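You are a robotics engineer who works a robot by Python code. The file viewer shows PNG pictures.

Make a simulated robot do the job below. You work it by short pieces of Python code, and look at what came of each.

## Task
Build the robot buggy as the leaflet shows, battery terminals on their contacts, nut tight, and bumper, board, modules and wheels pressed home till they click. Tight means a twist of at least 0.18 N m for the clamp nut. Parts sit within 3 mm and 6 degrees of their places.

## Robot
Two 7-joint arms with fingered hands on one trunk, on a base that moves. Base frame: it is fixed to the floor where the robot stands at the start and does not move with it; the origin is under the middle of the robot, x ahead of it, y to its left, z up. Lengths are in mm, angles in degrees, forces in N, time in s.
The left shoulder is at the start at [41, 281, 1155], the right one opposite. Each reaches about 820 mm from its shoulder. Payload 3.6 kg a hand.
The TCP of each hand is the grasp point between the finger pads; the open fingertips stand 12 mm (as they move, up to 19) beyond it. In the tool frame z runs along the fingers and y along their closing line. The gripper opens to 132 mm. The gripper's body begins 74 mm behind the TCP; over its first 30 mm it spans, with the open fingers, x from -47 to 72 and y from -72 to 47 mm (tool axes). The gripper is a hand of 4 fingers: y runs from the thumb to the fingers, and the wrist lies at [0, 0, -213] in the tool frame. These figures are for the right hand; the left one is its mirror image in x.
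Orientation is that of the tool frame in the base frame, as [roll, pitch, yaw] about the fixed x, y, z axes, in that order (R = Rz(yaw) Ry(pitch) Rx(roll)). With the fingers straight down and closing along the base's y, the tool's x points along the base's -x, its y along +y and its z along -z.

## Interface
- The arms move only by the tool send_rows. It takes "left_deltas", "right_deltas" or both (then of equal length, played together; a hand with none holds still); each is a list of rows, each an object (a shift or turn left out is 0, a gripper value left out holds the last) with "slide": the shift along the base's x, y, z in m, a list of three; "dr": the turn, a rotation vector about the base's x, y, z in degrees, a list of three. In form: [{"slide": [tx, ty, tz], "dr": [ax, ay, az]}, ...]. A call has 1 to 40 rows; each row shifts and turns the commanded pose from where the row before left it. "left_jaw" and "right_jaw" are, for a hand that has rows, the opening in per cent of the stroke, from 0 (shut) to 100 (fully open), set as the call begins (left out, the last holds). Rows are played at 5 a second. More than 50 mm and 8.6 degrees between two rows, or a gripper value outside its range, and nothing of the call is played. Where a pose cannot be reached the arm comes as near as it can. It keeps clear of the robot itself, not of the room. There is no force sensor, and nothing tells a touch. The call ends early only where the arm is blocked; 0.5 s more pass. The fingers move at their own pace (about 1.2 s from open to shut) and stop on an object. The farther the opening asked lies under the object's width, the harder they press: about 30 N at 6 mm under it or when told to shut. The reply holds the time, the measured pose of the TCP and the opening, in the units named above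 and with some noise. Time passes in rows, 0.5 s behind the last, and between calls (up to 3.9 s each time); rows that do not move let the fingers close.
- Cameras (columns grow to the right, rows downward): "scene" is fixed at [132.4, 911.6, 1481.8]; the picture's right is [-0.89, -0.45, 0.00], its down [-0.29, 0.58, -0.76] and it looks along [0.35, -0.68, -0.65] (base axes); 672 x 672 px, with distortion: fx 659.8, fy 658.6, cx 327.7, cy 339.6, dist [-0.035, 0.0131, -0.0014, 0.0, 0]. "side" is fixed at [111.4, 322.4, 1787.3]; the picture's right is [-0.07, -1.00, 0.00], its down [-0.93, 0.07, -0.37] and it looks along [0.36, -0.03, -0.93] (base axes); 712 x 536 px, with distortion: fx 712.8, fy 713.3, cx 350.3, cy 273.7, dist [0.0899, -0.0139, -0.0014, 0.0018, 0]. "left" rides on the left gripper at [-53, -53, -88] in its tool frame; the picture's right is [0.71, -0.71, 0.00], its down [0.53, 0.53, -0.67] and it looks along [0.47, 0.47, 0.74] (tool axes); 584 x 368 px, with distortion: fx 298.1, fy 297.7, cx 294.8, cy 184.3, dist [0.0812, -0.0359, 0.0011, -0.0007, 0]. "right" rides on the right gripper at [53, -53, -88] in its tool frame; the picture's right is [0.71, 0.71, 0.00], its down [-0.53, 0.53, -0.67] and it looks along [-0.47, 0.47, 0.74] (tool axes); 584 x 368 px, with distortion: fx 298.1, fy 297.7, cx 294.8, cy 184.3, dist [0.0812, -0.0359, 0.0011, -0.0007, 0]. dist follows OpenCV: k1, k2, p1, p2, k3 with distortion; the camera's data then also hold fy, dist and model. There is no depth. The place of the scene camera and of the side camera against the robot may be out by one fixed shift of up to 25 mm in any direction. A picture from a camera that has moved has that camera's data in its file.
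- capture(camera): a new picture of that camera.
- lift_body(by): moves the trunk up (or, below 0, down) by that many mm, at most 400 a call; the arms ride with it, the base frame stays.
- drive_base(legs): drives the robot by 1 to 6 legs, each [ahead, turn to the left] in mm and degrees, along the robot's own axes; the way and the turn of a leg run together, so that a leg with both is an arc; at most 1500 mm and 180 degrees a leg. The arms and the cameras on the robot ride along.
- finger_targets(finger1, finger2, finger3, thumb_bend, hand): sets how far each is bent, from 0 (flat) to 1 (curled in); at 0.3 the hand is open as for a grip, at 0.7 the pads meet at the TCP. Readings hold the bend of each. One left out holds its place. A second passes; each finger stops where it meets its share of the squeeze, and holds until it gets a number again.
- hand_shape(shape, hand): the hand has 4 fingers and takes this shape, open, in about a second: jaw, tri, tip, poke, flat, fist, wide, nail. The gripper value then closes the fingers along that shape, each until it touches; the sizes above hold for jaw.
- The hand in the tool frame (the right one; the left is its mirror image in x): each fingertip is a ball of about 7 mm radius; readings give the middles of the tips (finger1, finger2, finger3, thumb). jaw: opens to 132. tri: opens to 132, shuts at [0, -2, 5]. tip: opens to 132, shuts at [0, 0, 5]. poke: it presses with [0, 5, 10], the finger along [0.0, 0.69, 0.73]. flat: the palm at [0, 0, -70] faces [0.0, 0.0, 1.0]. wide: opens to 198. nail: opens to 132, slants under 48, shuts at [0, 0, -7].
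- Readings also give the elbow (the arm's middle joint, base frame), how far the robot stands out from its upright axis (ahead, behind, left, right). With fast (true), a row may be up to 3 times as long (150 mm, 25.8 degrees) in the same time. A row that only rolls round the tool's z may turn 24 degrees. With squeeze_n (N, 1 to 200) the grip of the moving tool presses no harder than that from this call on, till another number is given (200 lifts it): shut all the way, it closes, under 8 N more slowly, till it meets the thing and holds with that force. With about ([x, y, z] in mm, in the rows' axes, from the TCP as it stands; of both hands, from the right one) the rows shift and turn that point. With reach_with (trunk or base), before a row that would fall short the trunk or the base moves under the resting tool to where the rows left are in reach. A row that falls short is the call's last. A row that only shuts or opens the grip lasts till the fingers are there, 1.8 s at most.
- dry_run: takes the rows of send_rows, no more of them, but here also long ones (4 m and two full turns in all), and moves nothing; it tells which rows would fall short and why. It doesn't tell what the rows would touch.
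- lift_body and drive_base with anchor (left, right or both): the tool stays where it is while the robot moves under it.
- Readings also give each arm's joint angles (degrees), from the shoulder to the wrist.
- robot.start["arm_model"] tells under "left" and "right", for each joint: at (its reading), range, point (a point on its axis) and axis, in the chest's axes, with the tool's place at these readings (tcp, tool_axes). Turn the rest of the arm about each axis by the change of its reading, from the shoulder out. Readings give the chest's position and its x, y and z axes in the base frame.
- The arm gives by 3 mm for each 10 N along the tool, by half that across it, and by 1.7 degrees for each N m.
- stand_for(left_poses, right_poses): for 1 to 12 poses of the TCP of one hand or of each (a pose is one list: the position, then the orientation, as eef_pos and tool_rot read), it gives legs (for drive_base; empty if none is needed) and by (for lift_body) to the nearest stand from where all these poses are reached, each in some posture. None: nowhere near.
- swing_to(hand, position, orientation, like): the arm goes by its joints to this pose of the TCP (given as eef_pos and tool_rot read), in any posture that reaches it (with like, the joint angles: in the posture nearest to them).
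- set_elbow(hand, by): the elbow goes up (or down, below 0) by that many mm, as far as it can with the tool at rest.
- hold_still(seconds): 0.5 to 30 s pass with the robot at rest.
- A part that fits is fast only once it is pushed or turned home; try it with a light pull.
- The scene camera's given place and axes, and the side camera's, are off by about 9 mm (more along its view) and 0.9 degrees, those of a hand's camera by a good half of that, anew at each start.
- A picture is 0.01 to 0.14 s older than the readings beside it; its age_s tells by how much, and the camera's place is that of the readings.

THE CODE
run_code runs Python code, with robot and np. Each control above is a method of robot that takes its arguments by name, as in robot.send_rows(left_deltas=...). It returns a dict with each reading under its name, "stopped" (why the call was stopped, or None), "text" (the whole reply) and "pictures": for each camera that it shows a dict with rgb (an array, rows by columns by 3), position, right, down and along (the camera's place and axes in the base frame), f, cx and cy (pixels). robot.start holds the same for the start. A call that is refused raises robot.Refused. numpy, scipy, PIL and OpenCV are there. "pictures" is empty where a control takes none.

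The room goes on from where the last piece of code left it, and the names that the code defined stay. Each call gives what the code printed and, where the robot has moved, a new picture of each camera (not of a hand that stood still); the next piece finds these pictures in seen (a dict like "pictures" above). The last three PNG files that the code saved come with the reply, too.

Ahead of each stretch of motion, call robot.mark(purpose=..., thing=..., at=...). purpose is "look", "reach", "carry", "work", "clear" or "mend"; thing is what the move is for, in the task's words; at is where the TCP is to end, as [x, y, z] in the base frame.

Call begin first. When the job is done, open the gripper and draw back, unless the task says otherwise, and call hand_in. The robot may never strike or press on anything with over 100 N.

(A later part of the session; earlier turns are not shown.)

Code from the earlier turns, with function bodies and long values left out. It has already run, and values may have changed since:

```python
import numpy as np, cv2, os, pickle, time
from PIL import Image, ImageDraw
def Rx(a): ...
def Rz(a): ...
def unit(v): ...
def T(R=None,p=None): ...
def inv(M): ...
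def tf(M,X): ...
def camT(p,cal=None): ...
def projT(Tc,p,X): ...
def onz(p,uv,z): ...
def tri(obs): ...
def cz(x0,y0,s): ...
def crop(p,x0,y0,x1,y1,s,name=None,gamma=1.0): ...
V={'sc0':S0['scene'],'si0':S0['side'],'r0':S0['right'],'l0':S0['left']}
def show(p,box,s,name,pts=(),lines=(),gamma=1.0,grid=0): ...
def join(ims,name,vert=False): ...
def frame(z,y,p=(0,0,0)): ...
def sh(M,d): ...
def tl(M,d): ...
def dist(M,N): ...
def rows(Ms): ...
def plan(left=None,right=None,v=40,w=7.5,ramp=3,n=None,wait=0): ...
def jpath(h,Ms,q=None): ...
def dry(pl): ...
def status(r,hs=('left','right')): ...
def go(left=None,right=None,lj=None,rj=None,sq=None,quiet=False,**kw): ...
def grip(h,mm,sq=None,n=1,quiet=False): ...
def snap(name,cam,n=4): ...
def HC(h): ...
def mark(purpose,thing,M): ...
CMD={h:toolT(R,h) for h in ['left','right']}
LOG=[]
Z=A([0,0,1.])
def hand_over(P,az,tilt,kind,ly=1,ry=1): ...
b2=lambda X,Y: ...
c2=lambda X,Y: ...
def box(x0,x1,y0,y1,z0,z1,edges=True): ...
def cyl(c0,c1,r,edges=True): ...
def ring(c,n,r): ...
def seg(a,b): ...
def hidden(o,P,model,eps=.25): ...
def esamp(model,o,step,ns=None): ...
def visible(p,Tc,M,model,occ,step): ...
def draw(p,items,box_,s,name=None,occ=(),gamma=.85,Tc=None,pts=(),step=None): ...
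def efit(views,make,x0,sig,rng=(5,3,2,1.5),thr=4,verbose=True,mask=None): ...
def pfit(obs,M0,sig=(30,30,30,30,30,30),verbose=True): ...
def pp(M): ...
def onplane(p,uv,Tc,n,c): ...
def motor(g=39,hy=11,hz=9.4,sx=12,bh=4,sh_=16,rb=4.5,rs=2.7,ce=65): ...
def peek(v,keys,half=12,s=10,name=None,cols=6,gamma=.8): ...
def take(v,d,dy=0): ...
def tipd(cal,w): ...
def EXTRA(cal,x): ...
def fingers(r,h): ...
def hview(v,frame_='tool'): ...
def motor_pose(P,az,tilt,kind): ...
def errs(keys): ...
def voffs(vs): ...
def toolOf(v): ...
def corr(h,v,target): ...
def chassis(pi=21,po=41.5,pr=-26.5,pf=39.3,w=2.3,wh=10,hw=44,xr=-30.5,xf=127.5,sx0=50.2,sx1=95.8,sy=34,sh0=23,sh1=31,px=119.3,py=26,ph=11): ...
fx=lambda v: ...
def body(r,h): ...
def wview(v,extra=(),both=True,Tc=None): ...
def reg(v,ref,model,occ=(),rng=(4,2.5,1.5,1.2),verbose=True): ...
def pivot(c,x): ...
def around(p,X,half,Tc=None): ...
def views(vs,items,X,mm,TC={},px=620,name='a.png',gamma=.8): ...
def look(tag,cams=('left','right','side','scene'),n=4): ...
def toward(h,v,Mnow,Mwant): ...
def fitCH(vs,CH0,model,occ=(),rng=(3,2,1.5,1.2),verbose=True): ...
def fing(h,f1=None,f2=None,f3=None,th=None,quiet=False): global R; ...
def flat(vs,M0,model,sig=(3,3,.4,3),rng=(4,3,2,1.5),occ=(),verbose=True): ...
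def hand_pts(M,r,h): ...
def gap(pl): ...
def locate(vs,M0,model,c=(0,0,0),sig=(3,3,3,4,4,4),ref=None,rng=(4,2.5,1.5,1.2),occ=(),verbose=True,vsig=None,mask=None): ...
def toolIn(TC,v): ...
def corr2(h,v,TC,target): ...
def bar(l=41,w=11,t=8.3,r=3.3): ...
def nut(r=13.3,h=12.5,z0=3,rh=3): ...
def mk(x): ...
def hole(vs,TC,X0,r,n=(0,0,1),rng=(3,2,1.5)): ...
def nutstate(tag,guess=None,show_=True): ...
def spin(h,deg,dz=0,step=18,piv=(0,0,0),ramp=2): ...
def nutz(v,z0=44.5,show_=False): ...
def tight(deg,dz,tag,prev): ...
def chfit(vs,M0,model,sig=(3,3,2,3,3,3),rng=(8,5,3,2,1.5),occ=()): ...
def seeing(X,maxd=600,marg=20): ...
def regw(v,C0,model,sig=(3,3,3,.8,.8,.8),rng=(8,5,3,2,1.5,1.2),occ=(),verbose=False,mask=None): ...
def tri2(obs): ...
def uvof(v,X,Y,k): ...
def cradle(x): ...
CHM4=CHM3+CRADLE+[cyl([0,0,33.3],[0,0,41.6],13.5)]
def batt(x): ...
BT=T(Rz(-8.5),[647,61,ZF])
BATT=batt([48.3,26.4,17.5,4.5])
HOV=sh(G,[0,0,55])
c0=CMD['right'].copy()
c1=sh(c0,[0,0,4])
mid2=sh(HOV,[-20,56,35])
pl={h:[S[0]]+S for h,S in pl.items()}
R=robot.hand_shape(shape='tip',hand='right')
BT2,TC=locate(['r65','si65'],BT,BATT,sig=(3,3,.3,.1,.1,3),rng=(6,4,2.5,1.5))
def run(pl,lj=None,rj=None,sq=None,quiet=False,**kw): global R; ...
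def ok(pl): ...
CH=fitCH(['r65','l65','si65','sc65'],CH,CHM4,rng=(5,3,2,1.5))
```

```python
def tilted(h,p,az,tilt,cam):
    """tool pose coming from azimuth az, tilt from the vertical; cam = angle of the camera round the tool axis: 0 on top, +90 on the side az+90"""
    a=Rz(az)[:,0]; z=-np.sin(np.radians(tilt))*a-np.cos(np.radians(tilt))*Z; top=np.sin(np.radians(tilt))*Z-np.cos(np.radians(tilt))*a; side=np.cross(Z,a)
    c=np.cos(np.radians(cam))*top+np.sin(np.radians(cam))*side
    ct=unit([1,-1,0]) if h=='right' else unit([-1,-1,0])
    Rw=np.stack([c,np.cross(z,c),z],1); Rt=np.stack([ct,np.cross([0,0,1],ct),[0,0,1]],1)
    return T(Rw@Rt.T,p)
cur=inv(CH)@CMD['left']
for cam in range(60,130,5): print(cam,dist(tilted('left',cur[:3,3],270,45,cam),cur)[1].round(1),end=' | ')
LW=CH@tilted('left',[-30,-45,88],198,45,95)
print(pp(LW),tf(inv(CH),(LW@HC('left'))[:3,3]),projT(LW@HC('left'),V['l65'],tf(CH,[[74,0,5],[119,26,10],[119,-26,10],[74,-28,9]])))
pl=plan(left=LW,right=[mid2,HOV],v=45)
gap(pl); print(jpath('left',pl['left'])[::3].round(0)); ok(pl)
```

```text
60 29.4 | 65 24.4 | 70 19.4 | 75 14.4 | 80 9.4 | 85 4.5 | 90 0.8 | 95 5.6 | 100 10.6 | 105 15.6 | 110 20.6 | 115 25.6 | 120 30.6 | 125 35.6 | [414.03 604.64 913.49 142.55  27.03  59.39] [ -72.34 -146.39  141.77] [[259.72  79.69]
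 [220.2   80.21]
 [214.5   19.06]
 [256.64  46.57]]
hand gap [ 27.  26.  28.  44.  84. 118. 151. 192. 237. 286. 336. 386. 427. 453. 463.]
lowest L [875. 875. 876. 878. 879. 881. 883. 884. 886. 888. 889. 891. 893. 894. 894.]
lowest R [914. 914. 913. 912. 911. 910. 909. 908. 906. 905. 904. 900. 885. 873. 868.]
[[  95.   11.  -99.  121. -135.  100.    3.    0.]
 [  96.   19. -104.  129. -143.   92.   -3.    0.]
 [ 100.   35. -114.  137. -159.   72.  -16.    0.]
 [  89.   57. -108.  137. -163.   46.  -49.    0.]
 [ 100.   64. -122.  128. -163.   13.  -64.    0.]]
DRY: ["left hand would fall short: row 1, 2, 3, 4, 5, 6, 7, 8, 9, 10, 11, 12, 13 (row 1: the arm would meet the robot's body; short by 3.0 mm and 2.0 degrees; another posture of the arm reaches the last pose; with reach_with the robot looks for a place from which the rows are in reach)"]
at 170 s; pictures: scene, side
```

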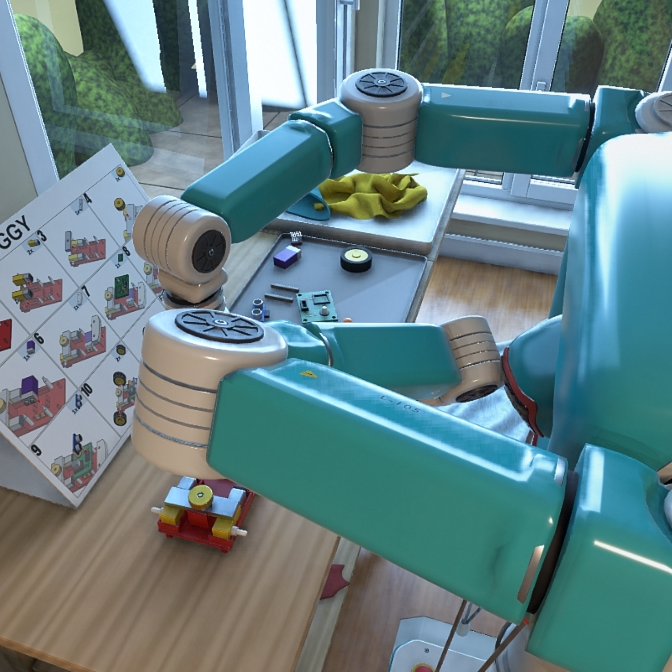

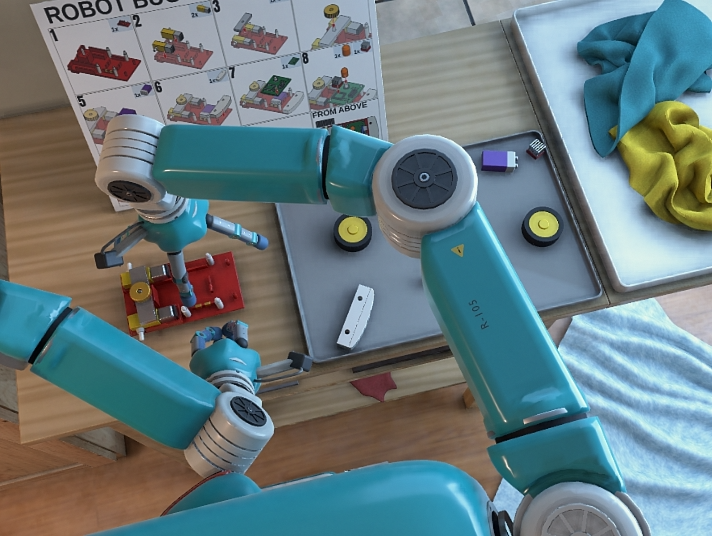

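```python
def delay(pl,h,k):
    pl=dict(pl); pl[h]=[pl[h][0]]*k+pl[h]; n=max(len(S) for S in pl.values())
    return {g:S+[S[-1]]*(n-len(S)) for g,S in pl.items()}
LW=CH@tilted('left',[-30,-40,88],200,40,95)
LM=CH@tilted('left',[55,-45,85],252,40,92)
pl=delay({**plan(left=[LM,LW],v=40),**plan(right=[mid2,HOV],v=45)},'left',3)
gap(pl); print(jpath('left',pl['left'])[::3].round(0)); ok(pl)
print(projT(LW@HC('left'),V['l65'],tf(CH,[[74,0,5],[119,26,10],[119,-26,10],[74,-28,9]])))
```

```text
hand gap [ 27.  27.  32.  39.  63. 100. 118. 152. 197. 248. 299. 351. 394. 427. 447. 455. 459.]
lowest L [875. 875. 875. 875. 876. 879. 884. 889. 891. 891. 892. 892. 892. 893. 893. 893. 894.]
lowest R [914. 914. 913. 912. 911. 910. 909. 908. 906. 905. 904. 900. 885. 873. 868. 868. 868.]
[[  95.   11.  -99.  121. -135.  100.    3.    0.]
 [  95.   11.  -99.  121. -135.  100.    3.    0.]
 [  97.   25. -102.  127. -139.   85.  -11.    0.]
 [  99.   43. -109.  132. -148.   59.  -32.    0.]
 [ 103.   56. -119.  131. -155.   32.  -51.    0.]
 [ 110.   59. -131.  125. -160.    8.  -63.    0.]]
DRY: ['every row is in reach']
[[242.86  71.43]
 [199.2   72.7 ]
 [192.22   7.2 ]
 [239.71  36.29]]
at 170 s; pictures: scene, side
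```

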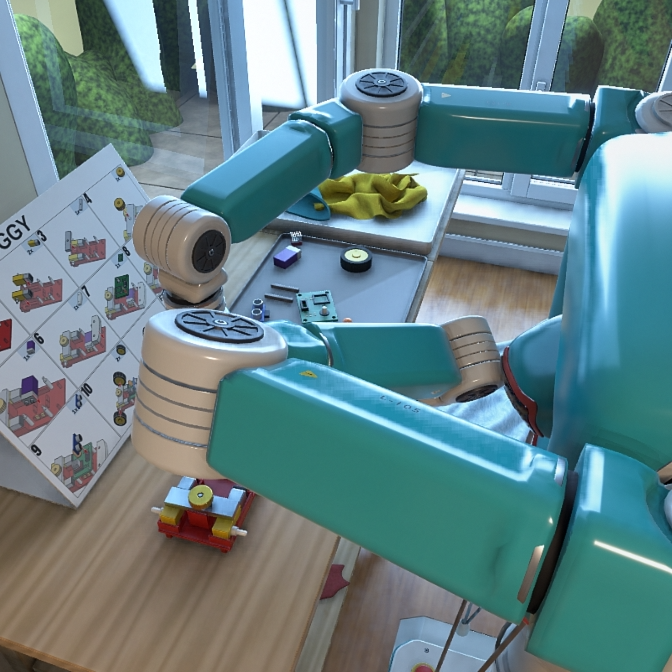

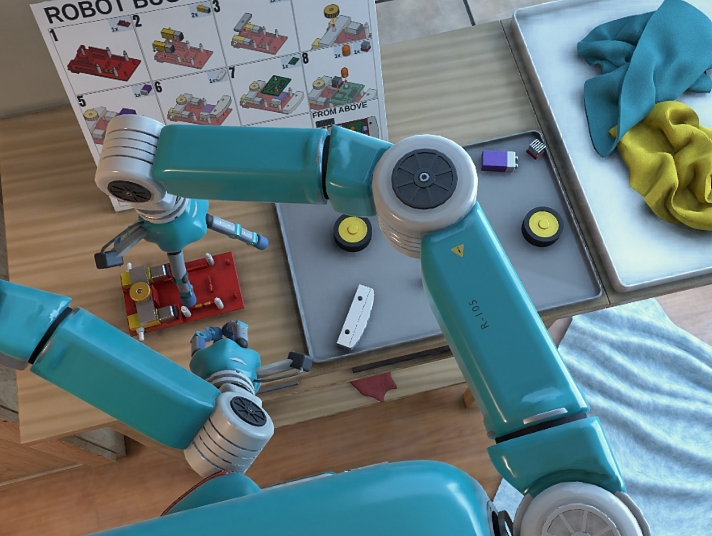

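```python
LW=CH@tilted('left',[-32,-44,88],205,42,100)
print(projT(LW@HC('left'),V['l65'],tf(CH,[[74,0,5],[119,26,10],[119,-26,10],[74,-28,9]])))
pl=delay({**plan(left=[LM,LW],v=40),**plan(right=[mid2,HOV],v=45)},'left',3)
mark('reach','battery',HOV)
run(pl,rj=50)
look(66)
BT2,TC=locate(['r66','si66'],BT,BATT,sig=(3,3,.3,.1,.1,3),rng=(6,4,2.5,1.5))
print(pp(BT2))
draw(V['r66'],[(BT2,BATT)],(170,20,420,200),5,'a.png',Tc=TC['r66'],occ=wview('r66')[2][:1])
```

```text
[[244.75  63.6 ]
 [202.25  63.77]
 [192.93  -1.62]
 [240.36  28.98]]
left pos [415.2 607.6 915.6] err [0.56 0.81 2.11] [-0.34  0.29  0.05] open 4.3 jaw q [ 102.   66. -122.  128. -144.   14.  -86.]
   tips [[-9.0, -0.3, 4.8], [0.1, 8.0, 6.5], [9.1, 0.1, 6.2], [0.0, -8.3, 4.4]] bend [0.69, 0.68, 0.69, 0.69]
right pos [648.3  64.9 889.2] err [ 1.    1.92 -0.86] [-0.28  0.14  0.09] open 48.9 tip q [ 75.  60. -80.  62.  94. -80.  34.]
   tips [[94.7, 0.1, -7.7], [-0.7, 30.6, 6.2], [-91.2, -0.1, -6.7], [-0.4, -30.8, 5.2]] bend [0.06, 0.55, 0.09, 0.55]
t 173.5 stopped None chest z 1148.2
fit [ 1.21 -0.67 -1.53  0.15 -0.01 -0.27  0.25 -0.11 -0.22 -0.25  0.11 -0.17] | n [(198, 205), (93, 93), (93, 93), (93, 93)] med px [0.27, 0.23, 0.23, 0.23]
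[648.1   60.16 811.53   0.15  -0.    -8.77]
at 174 s; pictures: scene, right, left, side, a.png
```

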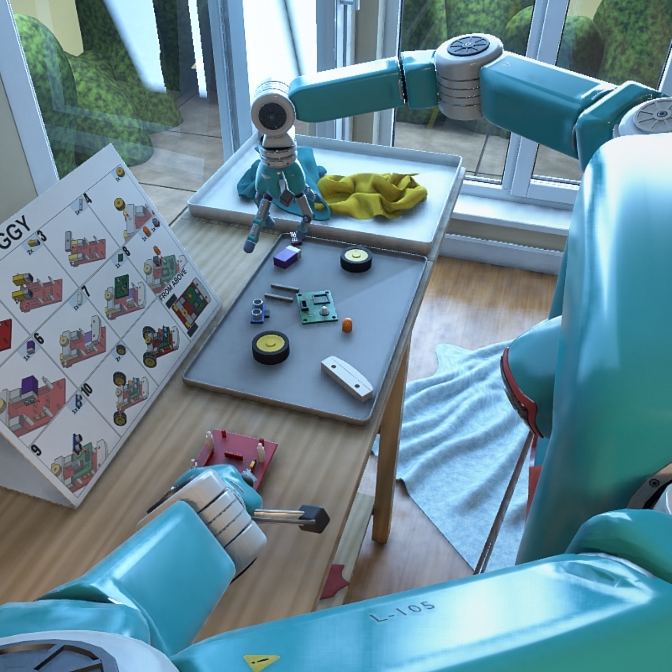

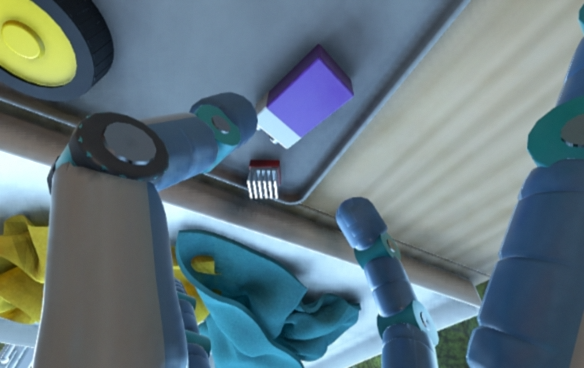

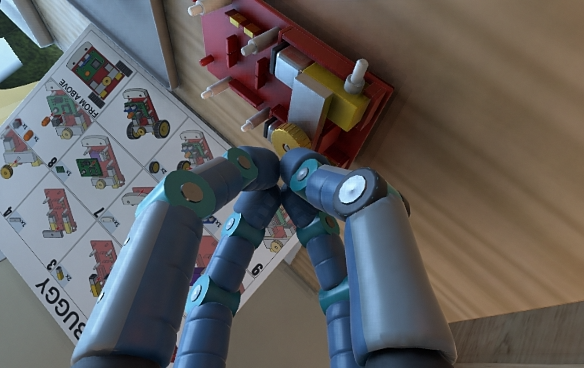

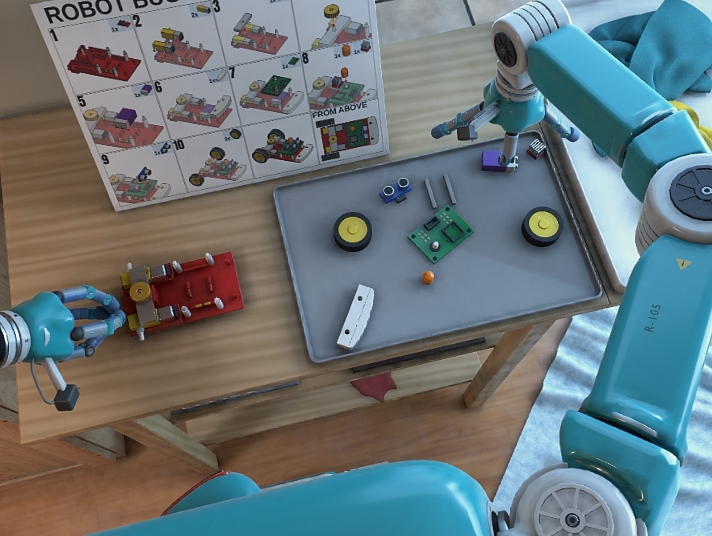

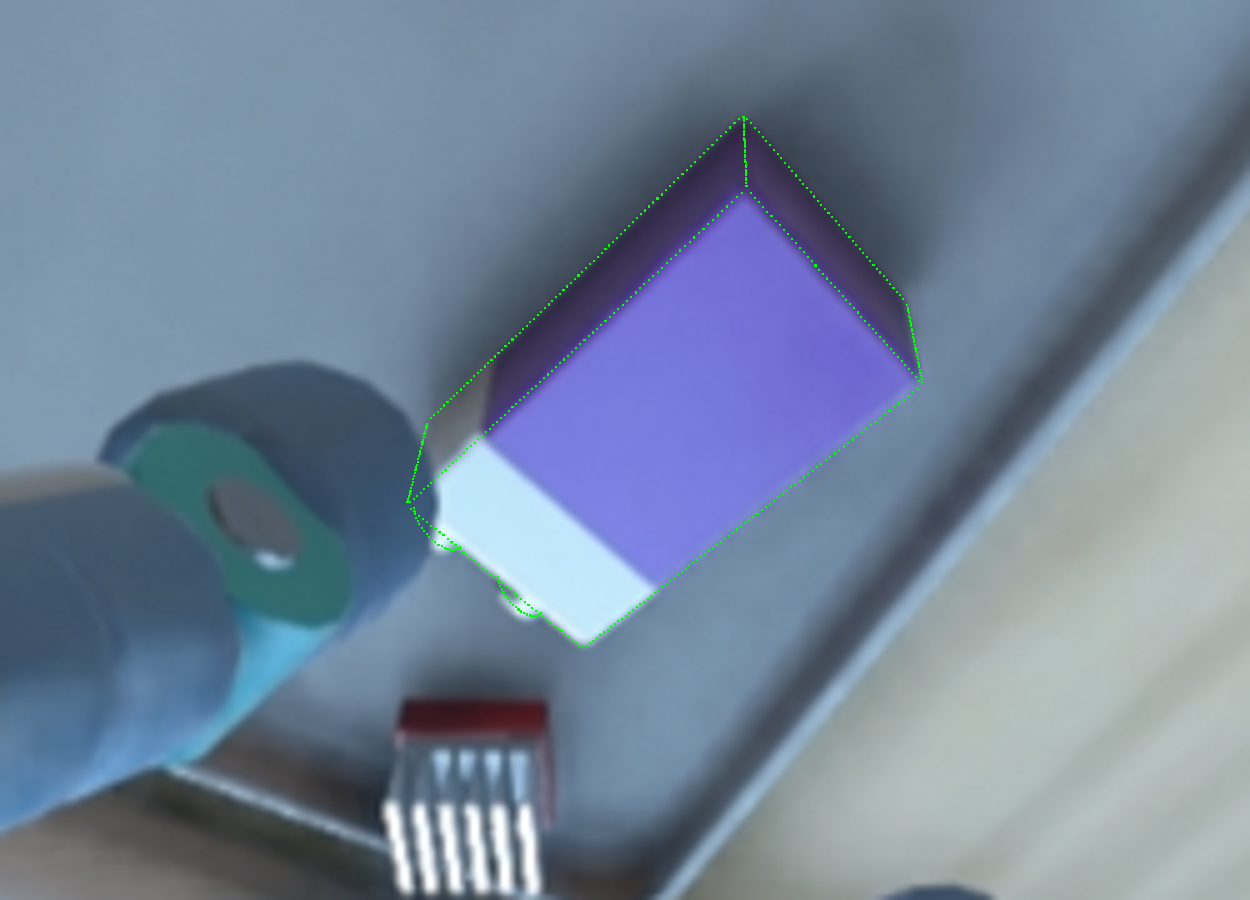

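```python
def batt(x):
    L,W,H,tl_,r,yb=x
    return [box(-W/2,W/2,-L/2,L/2,0,H),cyl([-6.4,-L/2-tl_,H/2],[-6.4,-L/2,H/2],r),cyl([6.4,-L/2-tl_,H/2],[6.4,-L/2,H/2],r),seg([-W/2,yb,H],[W/2,yb,H]),seg([-W/2,yb,0],[-W/2,yb,H]),seg([W/2,yb,0],[W/2,yb,H])]
vs=['r66','si65','si64','sc66','sc65']
def mk(x):
    M=BT@T(Rz(x[2]),[x[0],x[1],0]); m=batt(x[6:]); return [(sh(M,x[3:6]),m)]+[(M,m)]*4
x=efit([wview(v) for v in vs],mk,[0,0,0,0,0,0,48.3,26.4,17.5,4.5,4,-12.5],[2,2,3,.4,.4,.4,1,.5,.5,1,.3,2],rng=(4,2.5,1.5,1.2))
BT=BT@T(Rz(x[2]),[x[0],x[1],0]); BATT=batt(x[6:]); XB=x[6:].copy(); TC={'r66':sh(camT(V['r66']),-x[3:6])}; print(pp(BT),pp(toolIn(TC,'r66')),pp(CMD['right']))
GB=T(Rx(-3))@frame([0,0,-1],[1,0,0]); GB[:3,3]=[0,2,22]; G=BT@GB
# white tray rim: line in the right picture against lines in the fixed pictures
u=cz(170,20,5); a=onz(V['r66'],[[150,192],[300,233],[440,283]],835); print(a)
ims=[show(V['r66'],(100,130,500,330),2.2,None,lines=[a]),show(V['si65'],(520,90,620,260),2.6,None,lines=[a]),show(V['sc66'],(200,190,340,270),2.6,None,lines=[a])]
join(ims,'a.png')
print('idle tips',tf(G,[[95,0,-8],[-92,0,-7],[87,0,-2],[-87,0,-2]]))
X,e=tri([(V['r66'],u(465,852)),(V['si65'],cz(470,125,9)(608,190))]); print('driver top',X,e)
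```

```text
fit [ -0.2    0.02  -0.13   0.87  -0.01   0.04  47.37  25.69  17.78   5.46   3.54 -12.13] | n [(231, 243), (89, 89), (111, 111), (84, 86), (86, 86)] med px [0.17, 0.18, 0.17, 0.15, 0.17]
[646.8   61.05 813.06   0.     0.    -8.63] [ 646.52   64.56  887.51 -179.93    3.21   81.62] [647.3   62.98 890.06 180.     3.    81.5 ]
[[607.02 -44.14 835.  ]
 [708.47 -18.69 835.  ]
 [844.45   1.84 835.  ]]
idle tips [[661.41 157.24 838.08]
 [633.37 -27.44 846.87]
 [660.16 149.03 832.51]
 [634.08 -22.76 841.61]]
driver top [662.58   1.48 833.62] [-0.28 -0.43  0.1  -1.16]
at 174 s; pictures: a.png
```

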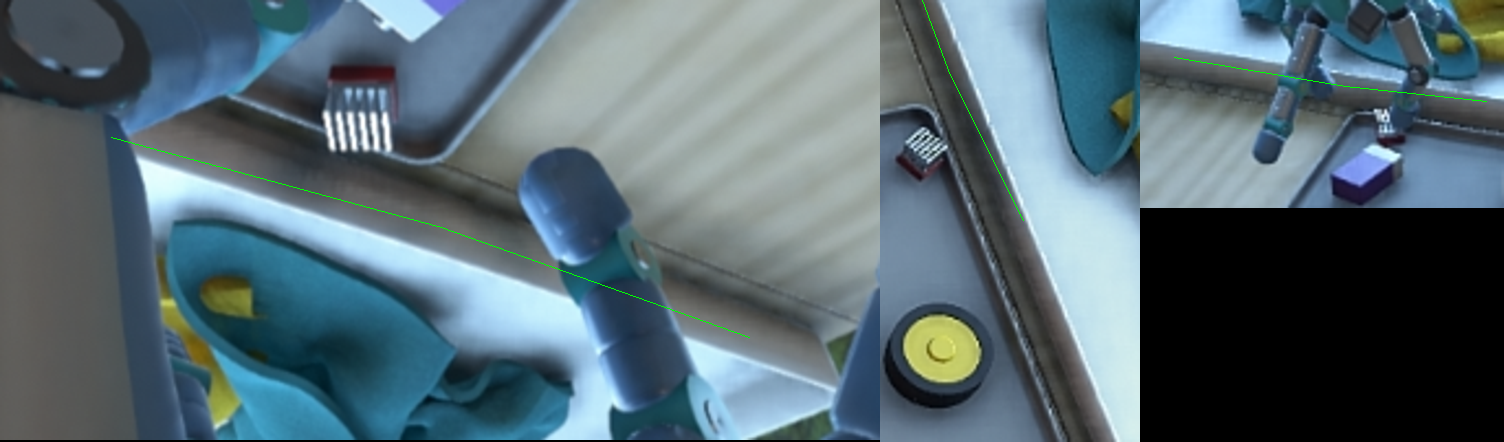

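```python
for z in (830,835,840,845,850):
    a=onz(V['r66'],[[161,202.7],[300,243.6]],z); b=onz(V['si65'],[[545,90],[611.5,259]],z); c=onz(V['sc66'],[[200.5,205.5],[339,228]],z)
    f=lambda L:L[0,1]+(633-L[0,0])*(L[1,1]-L[0,1])/(L[1,0]-L[0,0])
    print(z,round(f(a),1),round(f(b),1),round(f(c),1))
```

```text
830 -53.4 -46.6 -54.4
835 -46.6 -44.2 -46.2
840 -39.7 -41.9 -38.0
845 -32.9 -39.5 -29.8
850 -26.1 -37.2 -21.7
at 174 s; pictures: none, as the robot has not moved
```

```python
Gc=corr2('right','r66',TC,G); Gc[:3,:3]=G[:3,:3]; Gc[:3,3]=G[:3,3]+.7*(Gc[:3,3]-G[:3,3]); print(pp(Gc))
mark('reach','battery',Gc)
go(right=Gc,rj=35,v=16)
look(67,('right','side'))
Tc=reg('r67',BT,BATT,rng=(6,4,2.5,1.5)); print('tool in battery',pp(inv(BT)@Tc@inv(HC('right'))),pp(GB))
draw(V['r67'],[(BT,BATT)],(170,60,420,260),4,'a.png',Tc=Tc,occ=wview('r67',Tc=Tc)[2][:1])
```

```text
[647.64  61.91 836.85 180.     3.    81.37]
right pos [648.1  63.  834.5] err [ 0.46  1.09 -2.35] [-0.3   0.04  0.23] open 34.9 tip q [ 71.  56. -80.  58.  92. -75.  33.]
   tips [[94.4, 0.5, -7.9], [0.6, 24.2, 5.3], [-96.0, 0.2, -9.8], [-0.3, -23.5, 5.5]] bend [0.06, 0.6, 0.05, 0.59]
t 175.2 stopped None chest z 1148.2
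fit [ 0.89 -0.11 -0.17  0.04  0.05 -0.07] | n [(308, 323)] med px [0.33]
tool in battery [ -0.64   1.57  22.49 179.96   3.34  90.18] [  0.   2.  22. 180.   3.  90.]
at 175 s; pictures: scene, right, side, a.png
```

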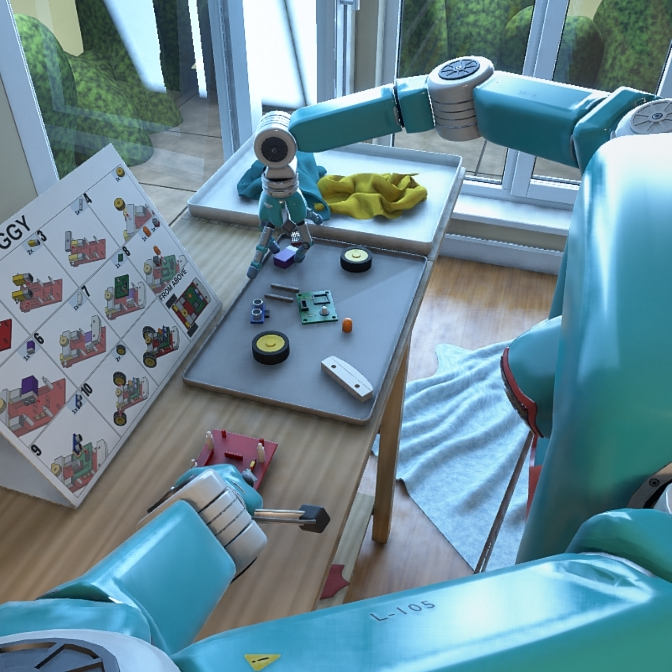

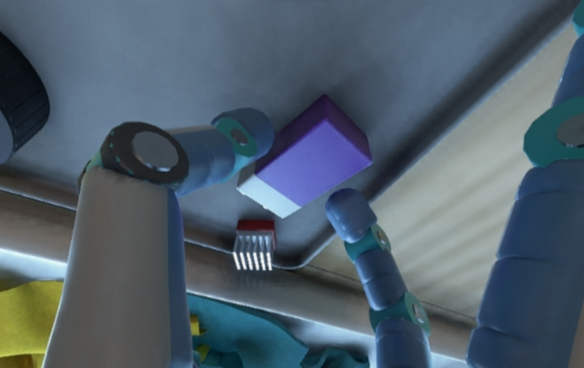

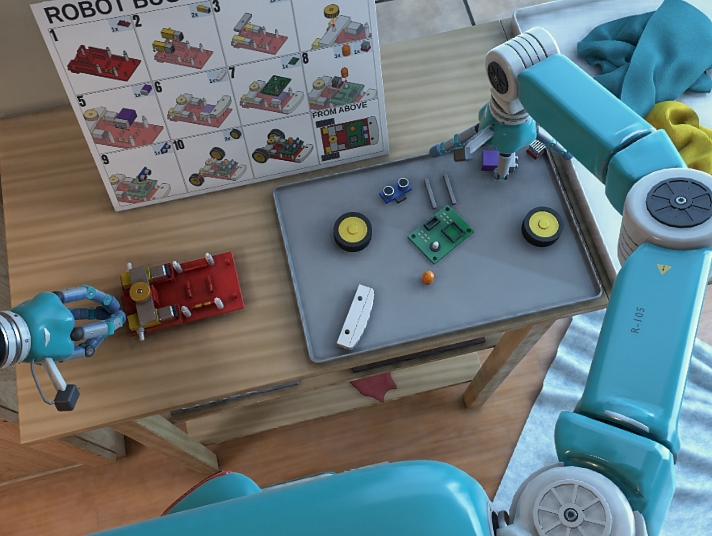

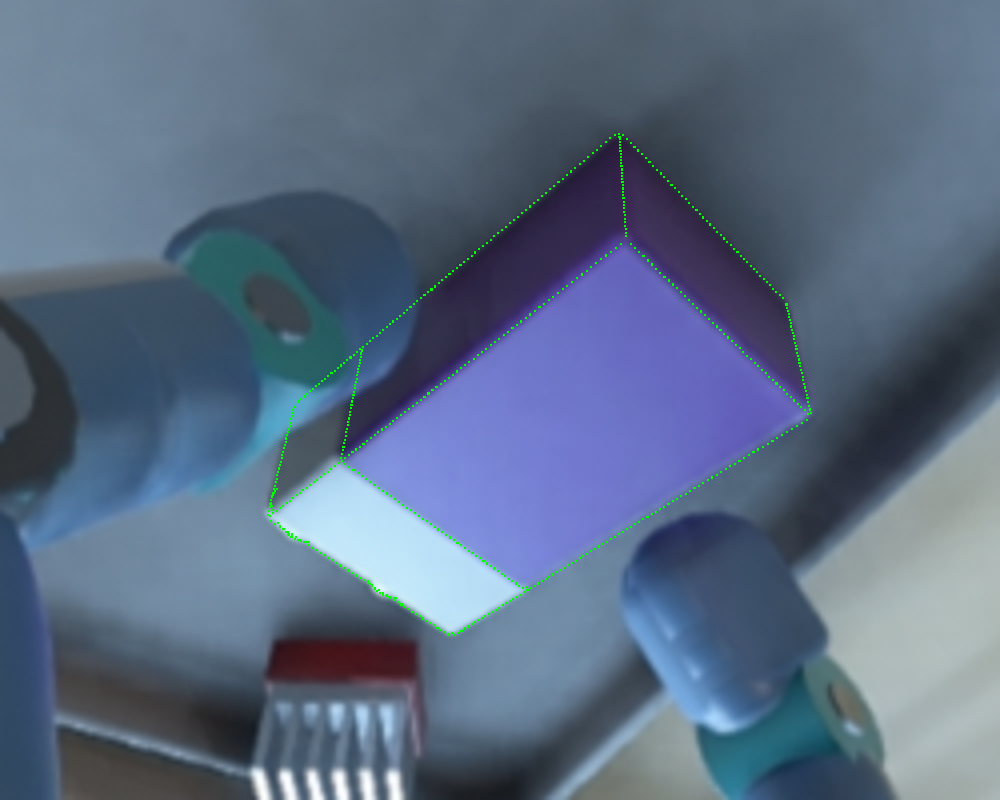

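```python
M=sh(CMD['right'],[.4,0,-.9])
mark('reach','battery',M)
run({'right':[CMD['right'],M,M]},rj=0,sq=16)
look(68,('right',))
def inhand(v,Mh,model,c=(0,0,0),sig=(2,2,2,4,4,4),rng=(6,4,2.5,1.5,1.2),verbose=True,mask=None):
    h=V[v]['cam']; Tc=HC(h)
    x=efit([(V[v],Tc,[(np.eye(4),fingers(V[v]['R'],h))])],lambda x:(Mh@pivot(c,x),model),np.zeros(6),sig,rng=rng,verbose=verbose,mask=mask); return Mh@pivot(c,x)
def drawh(v,Mh,model,b=(170,60,420,260),s=4,name='a.png'):
    h=V[v]['cam']; return draw(V[v],[(Mh,model)],b,s,name,Tc=HC(h),occ=[(np.eye(4),fingers(V[v]['R'],h))])
Bh=inhand('r68',inv(sh(GB,[0,-.4,-.4])),BATT,c=(0,0,15)); print('tool in battery',pp(inv(Bh)))
drawh('r68',Bh,BATT)
SB=CH@T(None,[74,2.9,0]); PB=SB@inv(Bh)
pl=plan(right=[sh(CMD['right'],[0,0,45]),T(PB[:3,:3],[500,420,915]),sh(PB,[0,0,48]),sh(PB,[0,0,16])],v=42,w=7.5)
gap(pl); print(jpath('right',pl['right'])[::4].round(0)); ok(pl)
```

```text
right pos [647.   63.5 835.8] err [-1.04  1.59 -0.15] [-0.28  0.14  0.23] open 22.8 tip q [ 70.  56. -80.  59.  92. -75.  33.]
   tips [[88.9, -0.5, -2.5], [-0.3, 15.4, 5.4], [-89.9, -0.2, -5.3], [-0.2, -18.2, 5.5]] bend [0.13, 0.64, 0.12, 0.63]
t 176.5 stopped None chest z 1148.2
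fit [ 0.34 -0.48  0.91  0.27  0.17 -0.59] | n [(225, 243)] med px [0.21]
tool in battery [ -0.38   2.1   20.68 179.83   3.27  90.58]
hand gap [461. 461. 462. 440. 402. 366. 331. 297. 264. 234. 206. 180. 154. 117.  81.  52.  51.  51.]
lowest L [894. 894. 894. 894. 894. 894. 894. 894. 894. 894. 894. 894. 894. 894. 894. 894. 894. 894.]
lowest R [815. 824. 847. 862. 866. 869. 872. 876. 879. 883. 886. 889. 893. 890. 881. 871. 851. 841.]
[[ 71.  56. -80.  58.  92. -75.  33.   0.]
 [ 76.  59. -79.  72.  92. -80.  56.   0.]
 [ 81.  50. -80.  86.  92. -83. 108.   0.]
 [ 87.  32. -79.  84.  93. -84. 153.   0.]
 [ 88.  11. -81.  65.  92. -82. 157.   0.]]
DRY: ['every row is in reach']
at 177 s; pictures: scene, right, side, a.png
```

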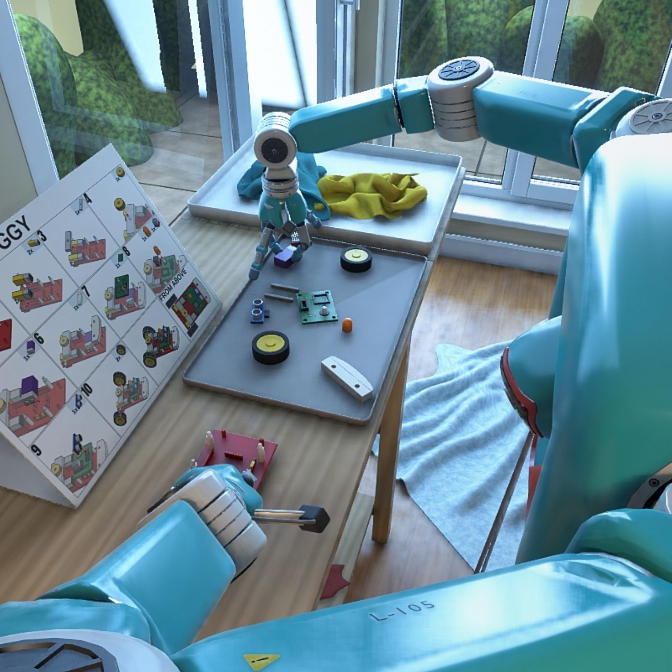

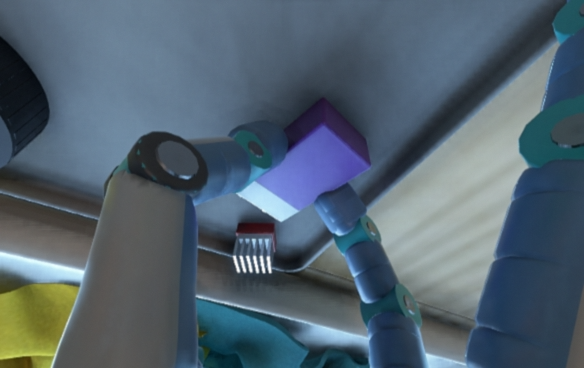

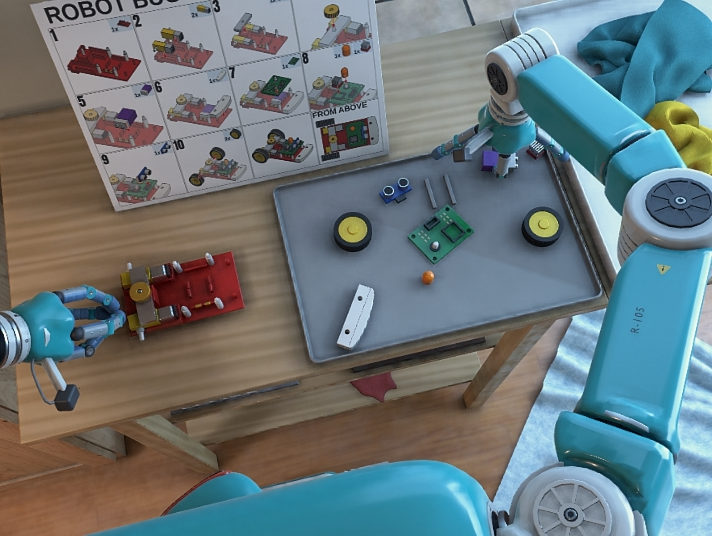

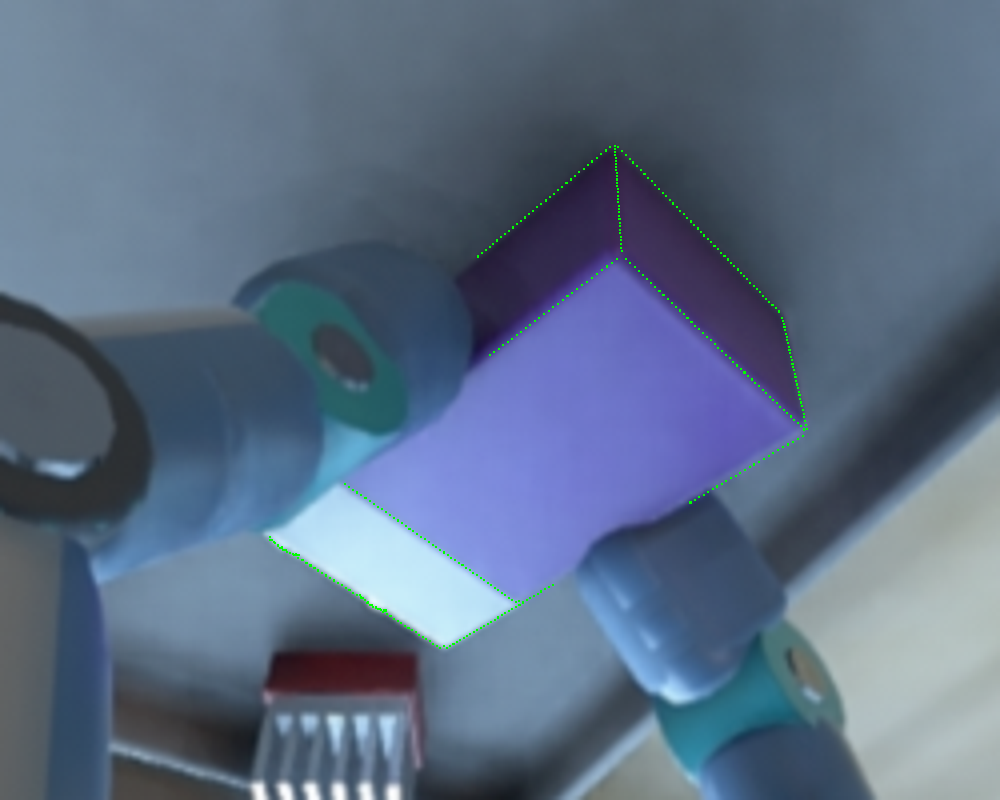

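```python
mark('carry','battery',PB)
run(pl)
look(69)
Bh=inhand('r69',Bh,BATT,c=(0,0,15)); print('tool in battery',pp(inv(Bh)))
Bw,TC=locate(['r69','l69','si69'],toolOf('r69')@Bh,BATT,c=(0,0,9),ref=(CH,CHM4),rng=(5,3,2,1.5))
print('battery in chassis',pp(inv(CH)@Bw),'from hand cam',pp(inv(CH)@toolIn(TC,'r69')@Bh))
views(['r69','l69'],[(Bw,BATT),(CH,CHM4)],tf(CH,[74,0,15]),50,TC,px=700)
```

```text
right pos [483.1 512.7 860.6] err [ 0.68  0.58 -1.57] [0.04 0.14 0.2 ] open 22.8 tip q [ 87.  11. -83.  64.  92. -80. 156.]
   tips [[74.7, -0.2, 3.3], [-0.3, 15.4, 5.4], [-75.6, 0.3, 4.0], [-0.2, -18.2, 5.5]] bend [0.28, 0.65, 0.28, 0.63]
t 180.4 stopped None chest z 1150.7
fit [ 0.11  0.34 -0.13 -0.05  0.47  0.03] | n [(240, 244)] med px [0.22]
tool in battery [ -0.54   1.75  20.81 179.37   3.22  90.52]
fit [-0.19 -0.05 -0.17 -0.42 -0.23 -0.09] | n [(1274, 1644)] med px [0.42]
fit [-0.49  0.76  1.56 -0.06 -0.   -0.01] | n [(1242, 1405)] med px [0.32]
fit [-0.17 -0.23 -0.13  0.    0.   -0.  ] | n [(762, 810)] med px [0.28]
fit [ 0.04  0.16 -0.02  0.09 -0.05  0.22 -0.02 -0.    0.01  0.01  0.02 -0.02  0.02 -0.02  0.  ] | n [(240, 244), (178, 180), (49, 52), (49, 52), (49, 52)] med px [0.25, 0.49, 0.51, 0.51, 0.51]
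battery in chassis [74.3   4.6  13.45 -0.11  0.63  0.49] from hand cam [74.09  4.58 13.63 -0.35  1.14  0.37]
at 180 s; pictures: scene, right, side, a.png
```

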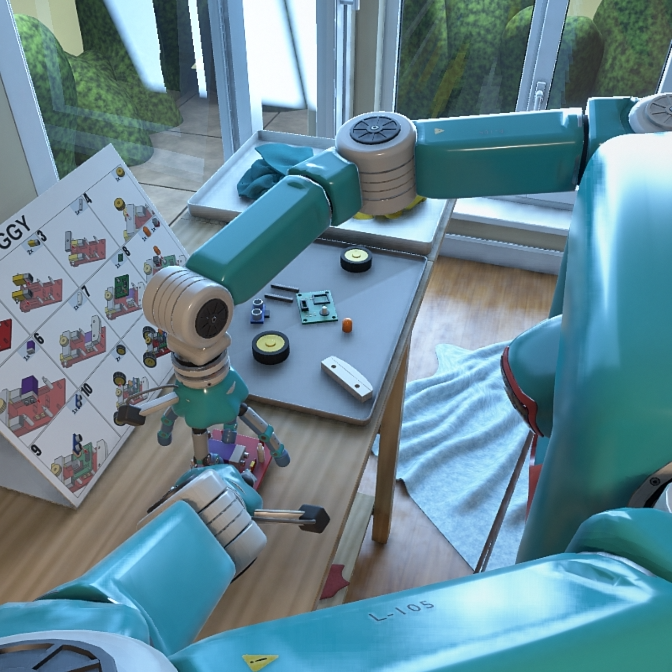

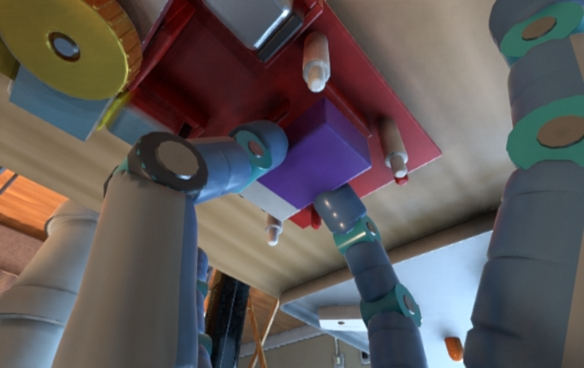

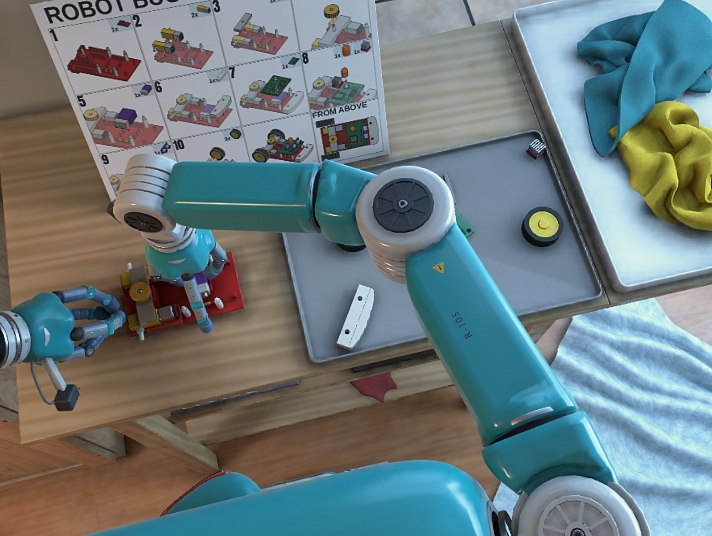

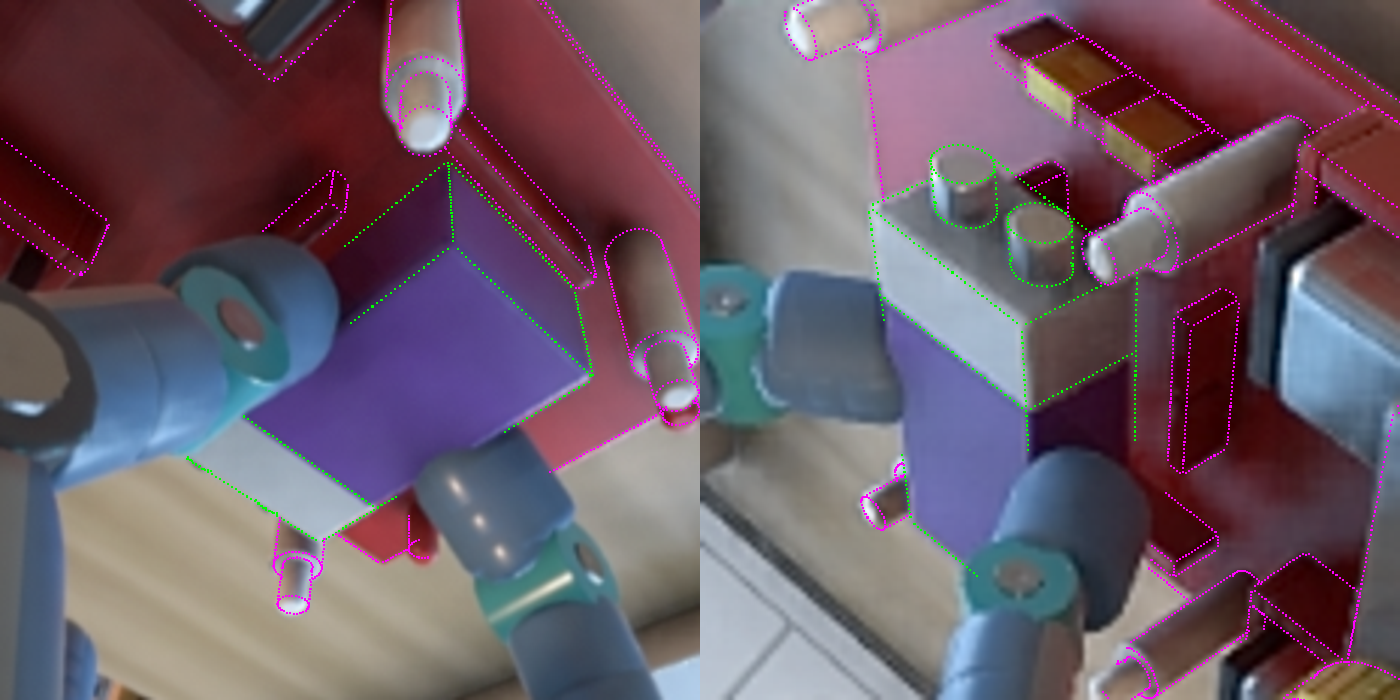

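```python
SB=CH@T(None,[74,2.5,0])
M1=toward('right','r69',Bw,sh(SB,[0,0,12])); M2=toward('right','r69',Bw,sh(SB,[0,0,5]))
mark('carry','battery',sh(M2,[0,0,-5]))
run({'right':[CMD['right'],M1,M1,sh(M1,[0,0,-3.5]),M2]})
look(70)
Bh=inhand('r70',Bh,BATT,c=(0,0,15)); print('tool in battery',pp(inv(Bh)))
Bw,TC=locate(['r70','l70'],toolOf('r70')@Bh,BATT,c=(0,0,9),ref=(CH,CHM4),rng=(5,3,2,1.5))
print('battery in chassis',pp(inv(CH)@Bw),'from hand cam',pp(inv(CH)@toolIn(TC,'r70')@Bh))
views(['r70','l70'],[(Bw,BATT),(CH,CHM4)],tf(CH,[74,0,10]),50,TC,px=700)
```

```text
right pos [481.3 511.7 852.9] err [ 1.08 -0.57 -0.81] [0.17 0.18 0.12] open 22.6 tip q [ 87.  10. -84.  64.  91. -80. 157.]
   tips [[74.7, -0.2, 3.3], [-0.3, 15.4, 5.4], [-75.6, 0.3, 4.0], [-0.1, -17.1, 5.5]] bend [0.28, 0.64, 0.28, 0.63]
t 181.5 stopped None chest z 1150.7
fit [ 0.17 -0.16 -0.4  -0.11 -2.28  0.1 ] | n [(217, 240)] med px [0.24]
tool in battery [  -0.45    1.9    21.24 -178.35    3.09   90.55]
fit [ 0.1  -0.56 -0.21 -0.43 -0.21 -0.27] | n [(1198, 1700)] med px [0.41]
fit [-0.42  0.82  1.49 -0.05  0.01 -0.02] | n [(1213, 1365)] med px [0.33]
fit [-1.27  0.38  0.93  0.25  1.24  0.18 -0.01 -0.02  0.    0.01  0.02 -0.  ] | n [(214, 225), (154, 156)] med px [0.4, 0.45]
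battery in chassis [74.16  1.92  5.29  0.06 -0.86 -0.06] from hand cam [74.92  1.47  4.62 -0.32 -1.64  0.03]
at 181 s; pictures: scene, right, side, a.png
```

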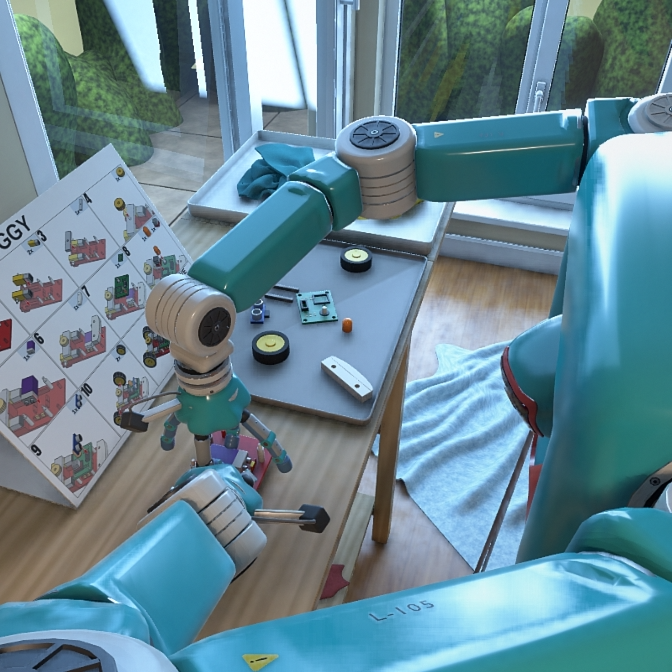

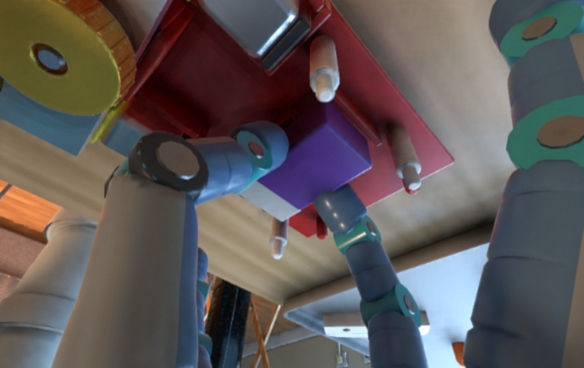

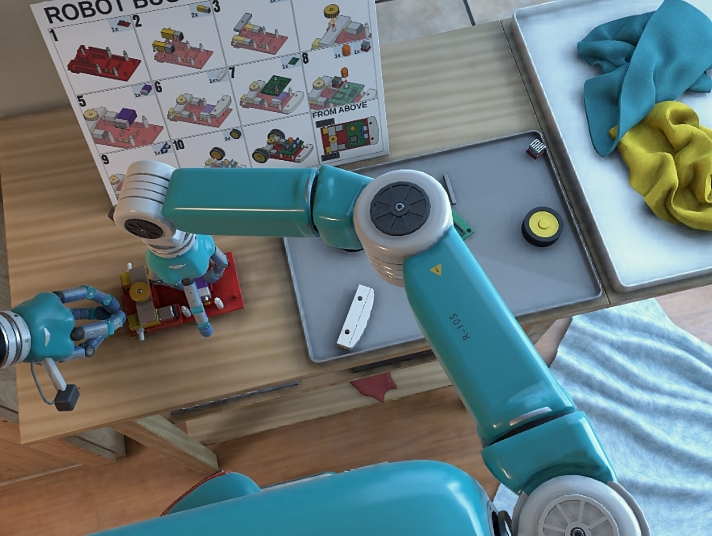

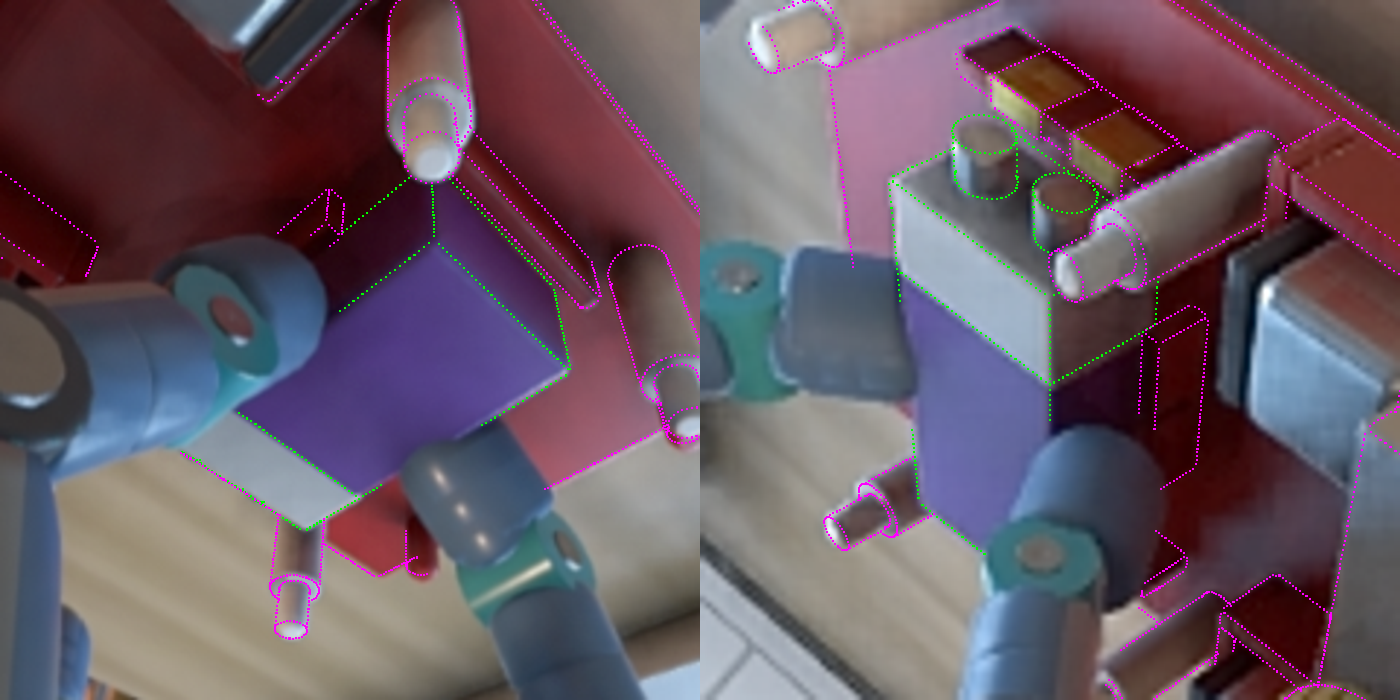

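```python
M1=sh(CMD['right'],CH[:3,:3]@[0,.9,0]); M2=sh(M1,[0,0,-5.6])
mark('carry','battery',M2)
run({'right':[CMD['right'],M1,sh(M1,[0,0,-2.8]),M2]})
look(71)
Bh=inhand('r71',Bh,BATT,c=(0,0,15)); print('tool in battery',pp(inv(Bh)))
Bw,TC=locate(['r71','l71'],toolOf('r71')@Bh,BATT,c=(0,0,9),ref=(CH,CHM4),rng=(5,3,2,1.5))
print('battery in chassis',pp(inv(CH)@Bw),'from hand cam',pp(inv(CH)@toolIn(TC,'r71')@Bh))
views(['r71','l71'],[(Bw,BATT),(CH,CHM4)],tf(CH,[74,0,10]),50,TC,px=700)
```

```text
right pos [481.8 513.1 848. ] err [ 0.7   0.67 -0.11] [0.17 0.18 0.12] open 22.5 tip q [ 86.  10. -84.  63.  91. -80. 156.]
   tips [[74.7, -0.2, 3.3], [-0.3, 15.4, 5.4], [-75.6, 0.3, 4.0], [-0.1, -17.1, 5.5]] bend [0.28, 0.64, 0.28, 0.63]
t 182.2 stopped None chest z 1150.8
fit [-0.56  0.79  1.28  0.58  2.59 -0.16] | n [(210, 245)] med px [0.34]
tool in battery [ -0.12   1.16  19.95 179.07   3.69  90.55]
fit [-0.07  0.71 -0.4  -0.07 -0.39  0.01] | n [(1226, 1770)] med px [0.43]
fit [-0.49  1.86  1.39 -0.09 -0.    0.17] | n [(1179, 1317)] med px [0.32]
fit [ 1.67 -1.02 -0.77 -1.28 -0.31 -0.21  0.01  0.    0.01 -0.01 -0.   -0.01] | n [(179, 188), (123, 123)] med px [0.18, 0.43]
battery in chassis [73.61  2.12  0.99 -0.89  0.26 -0.53] from hand cam [72.57  3.15  2.18  0.02  0.71 -0.34]
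at 182 s; pictures: scene, right, side, a.png
```

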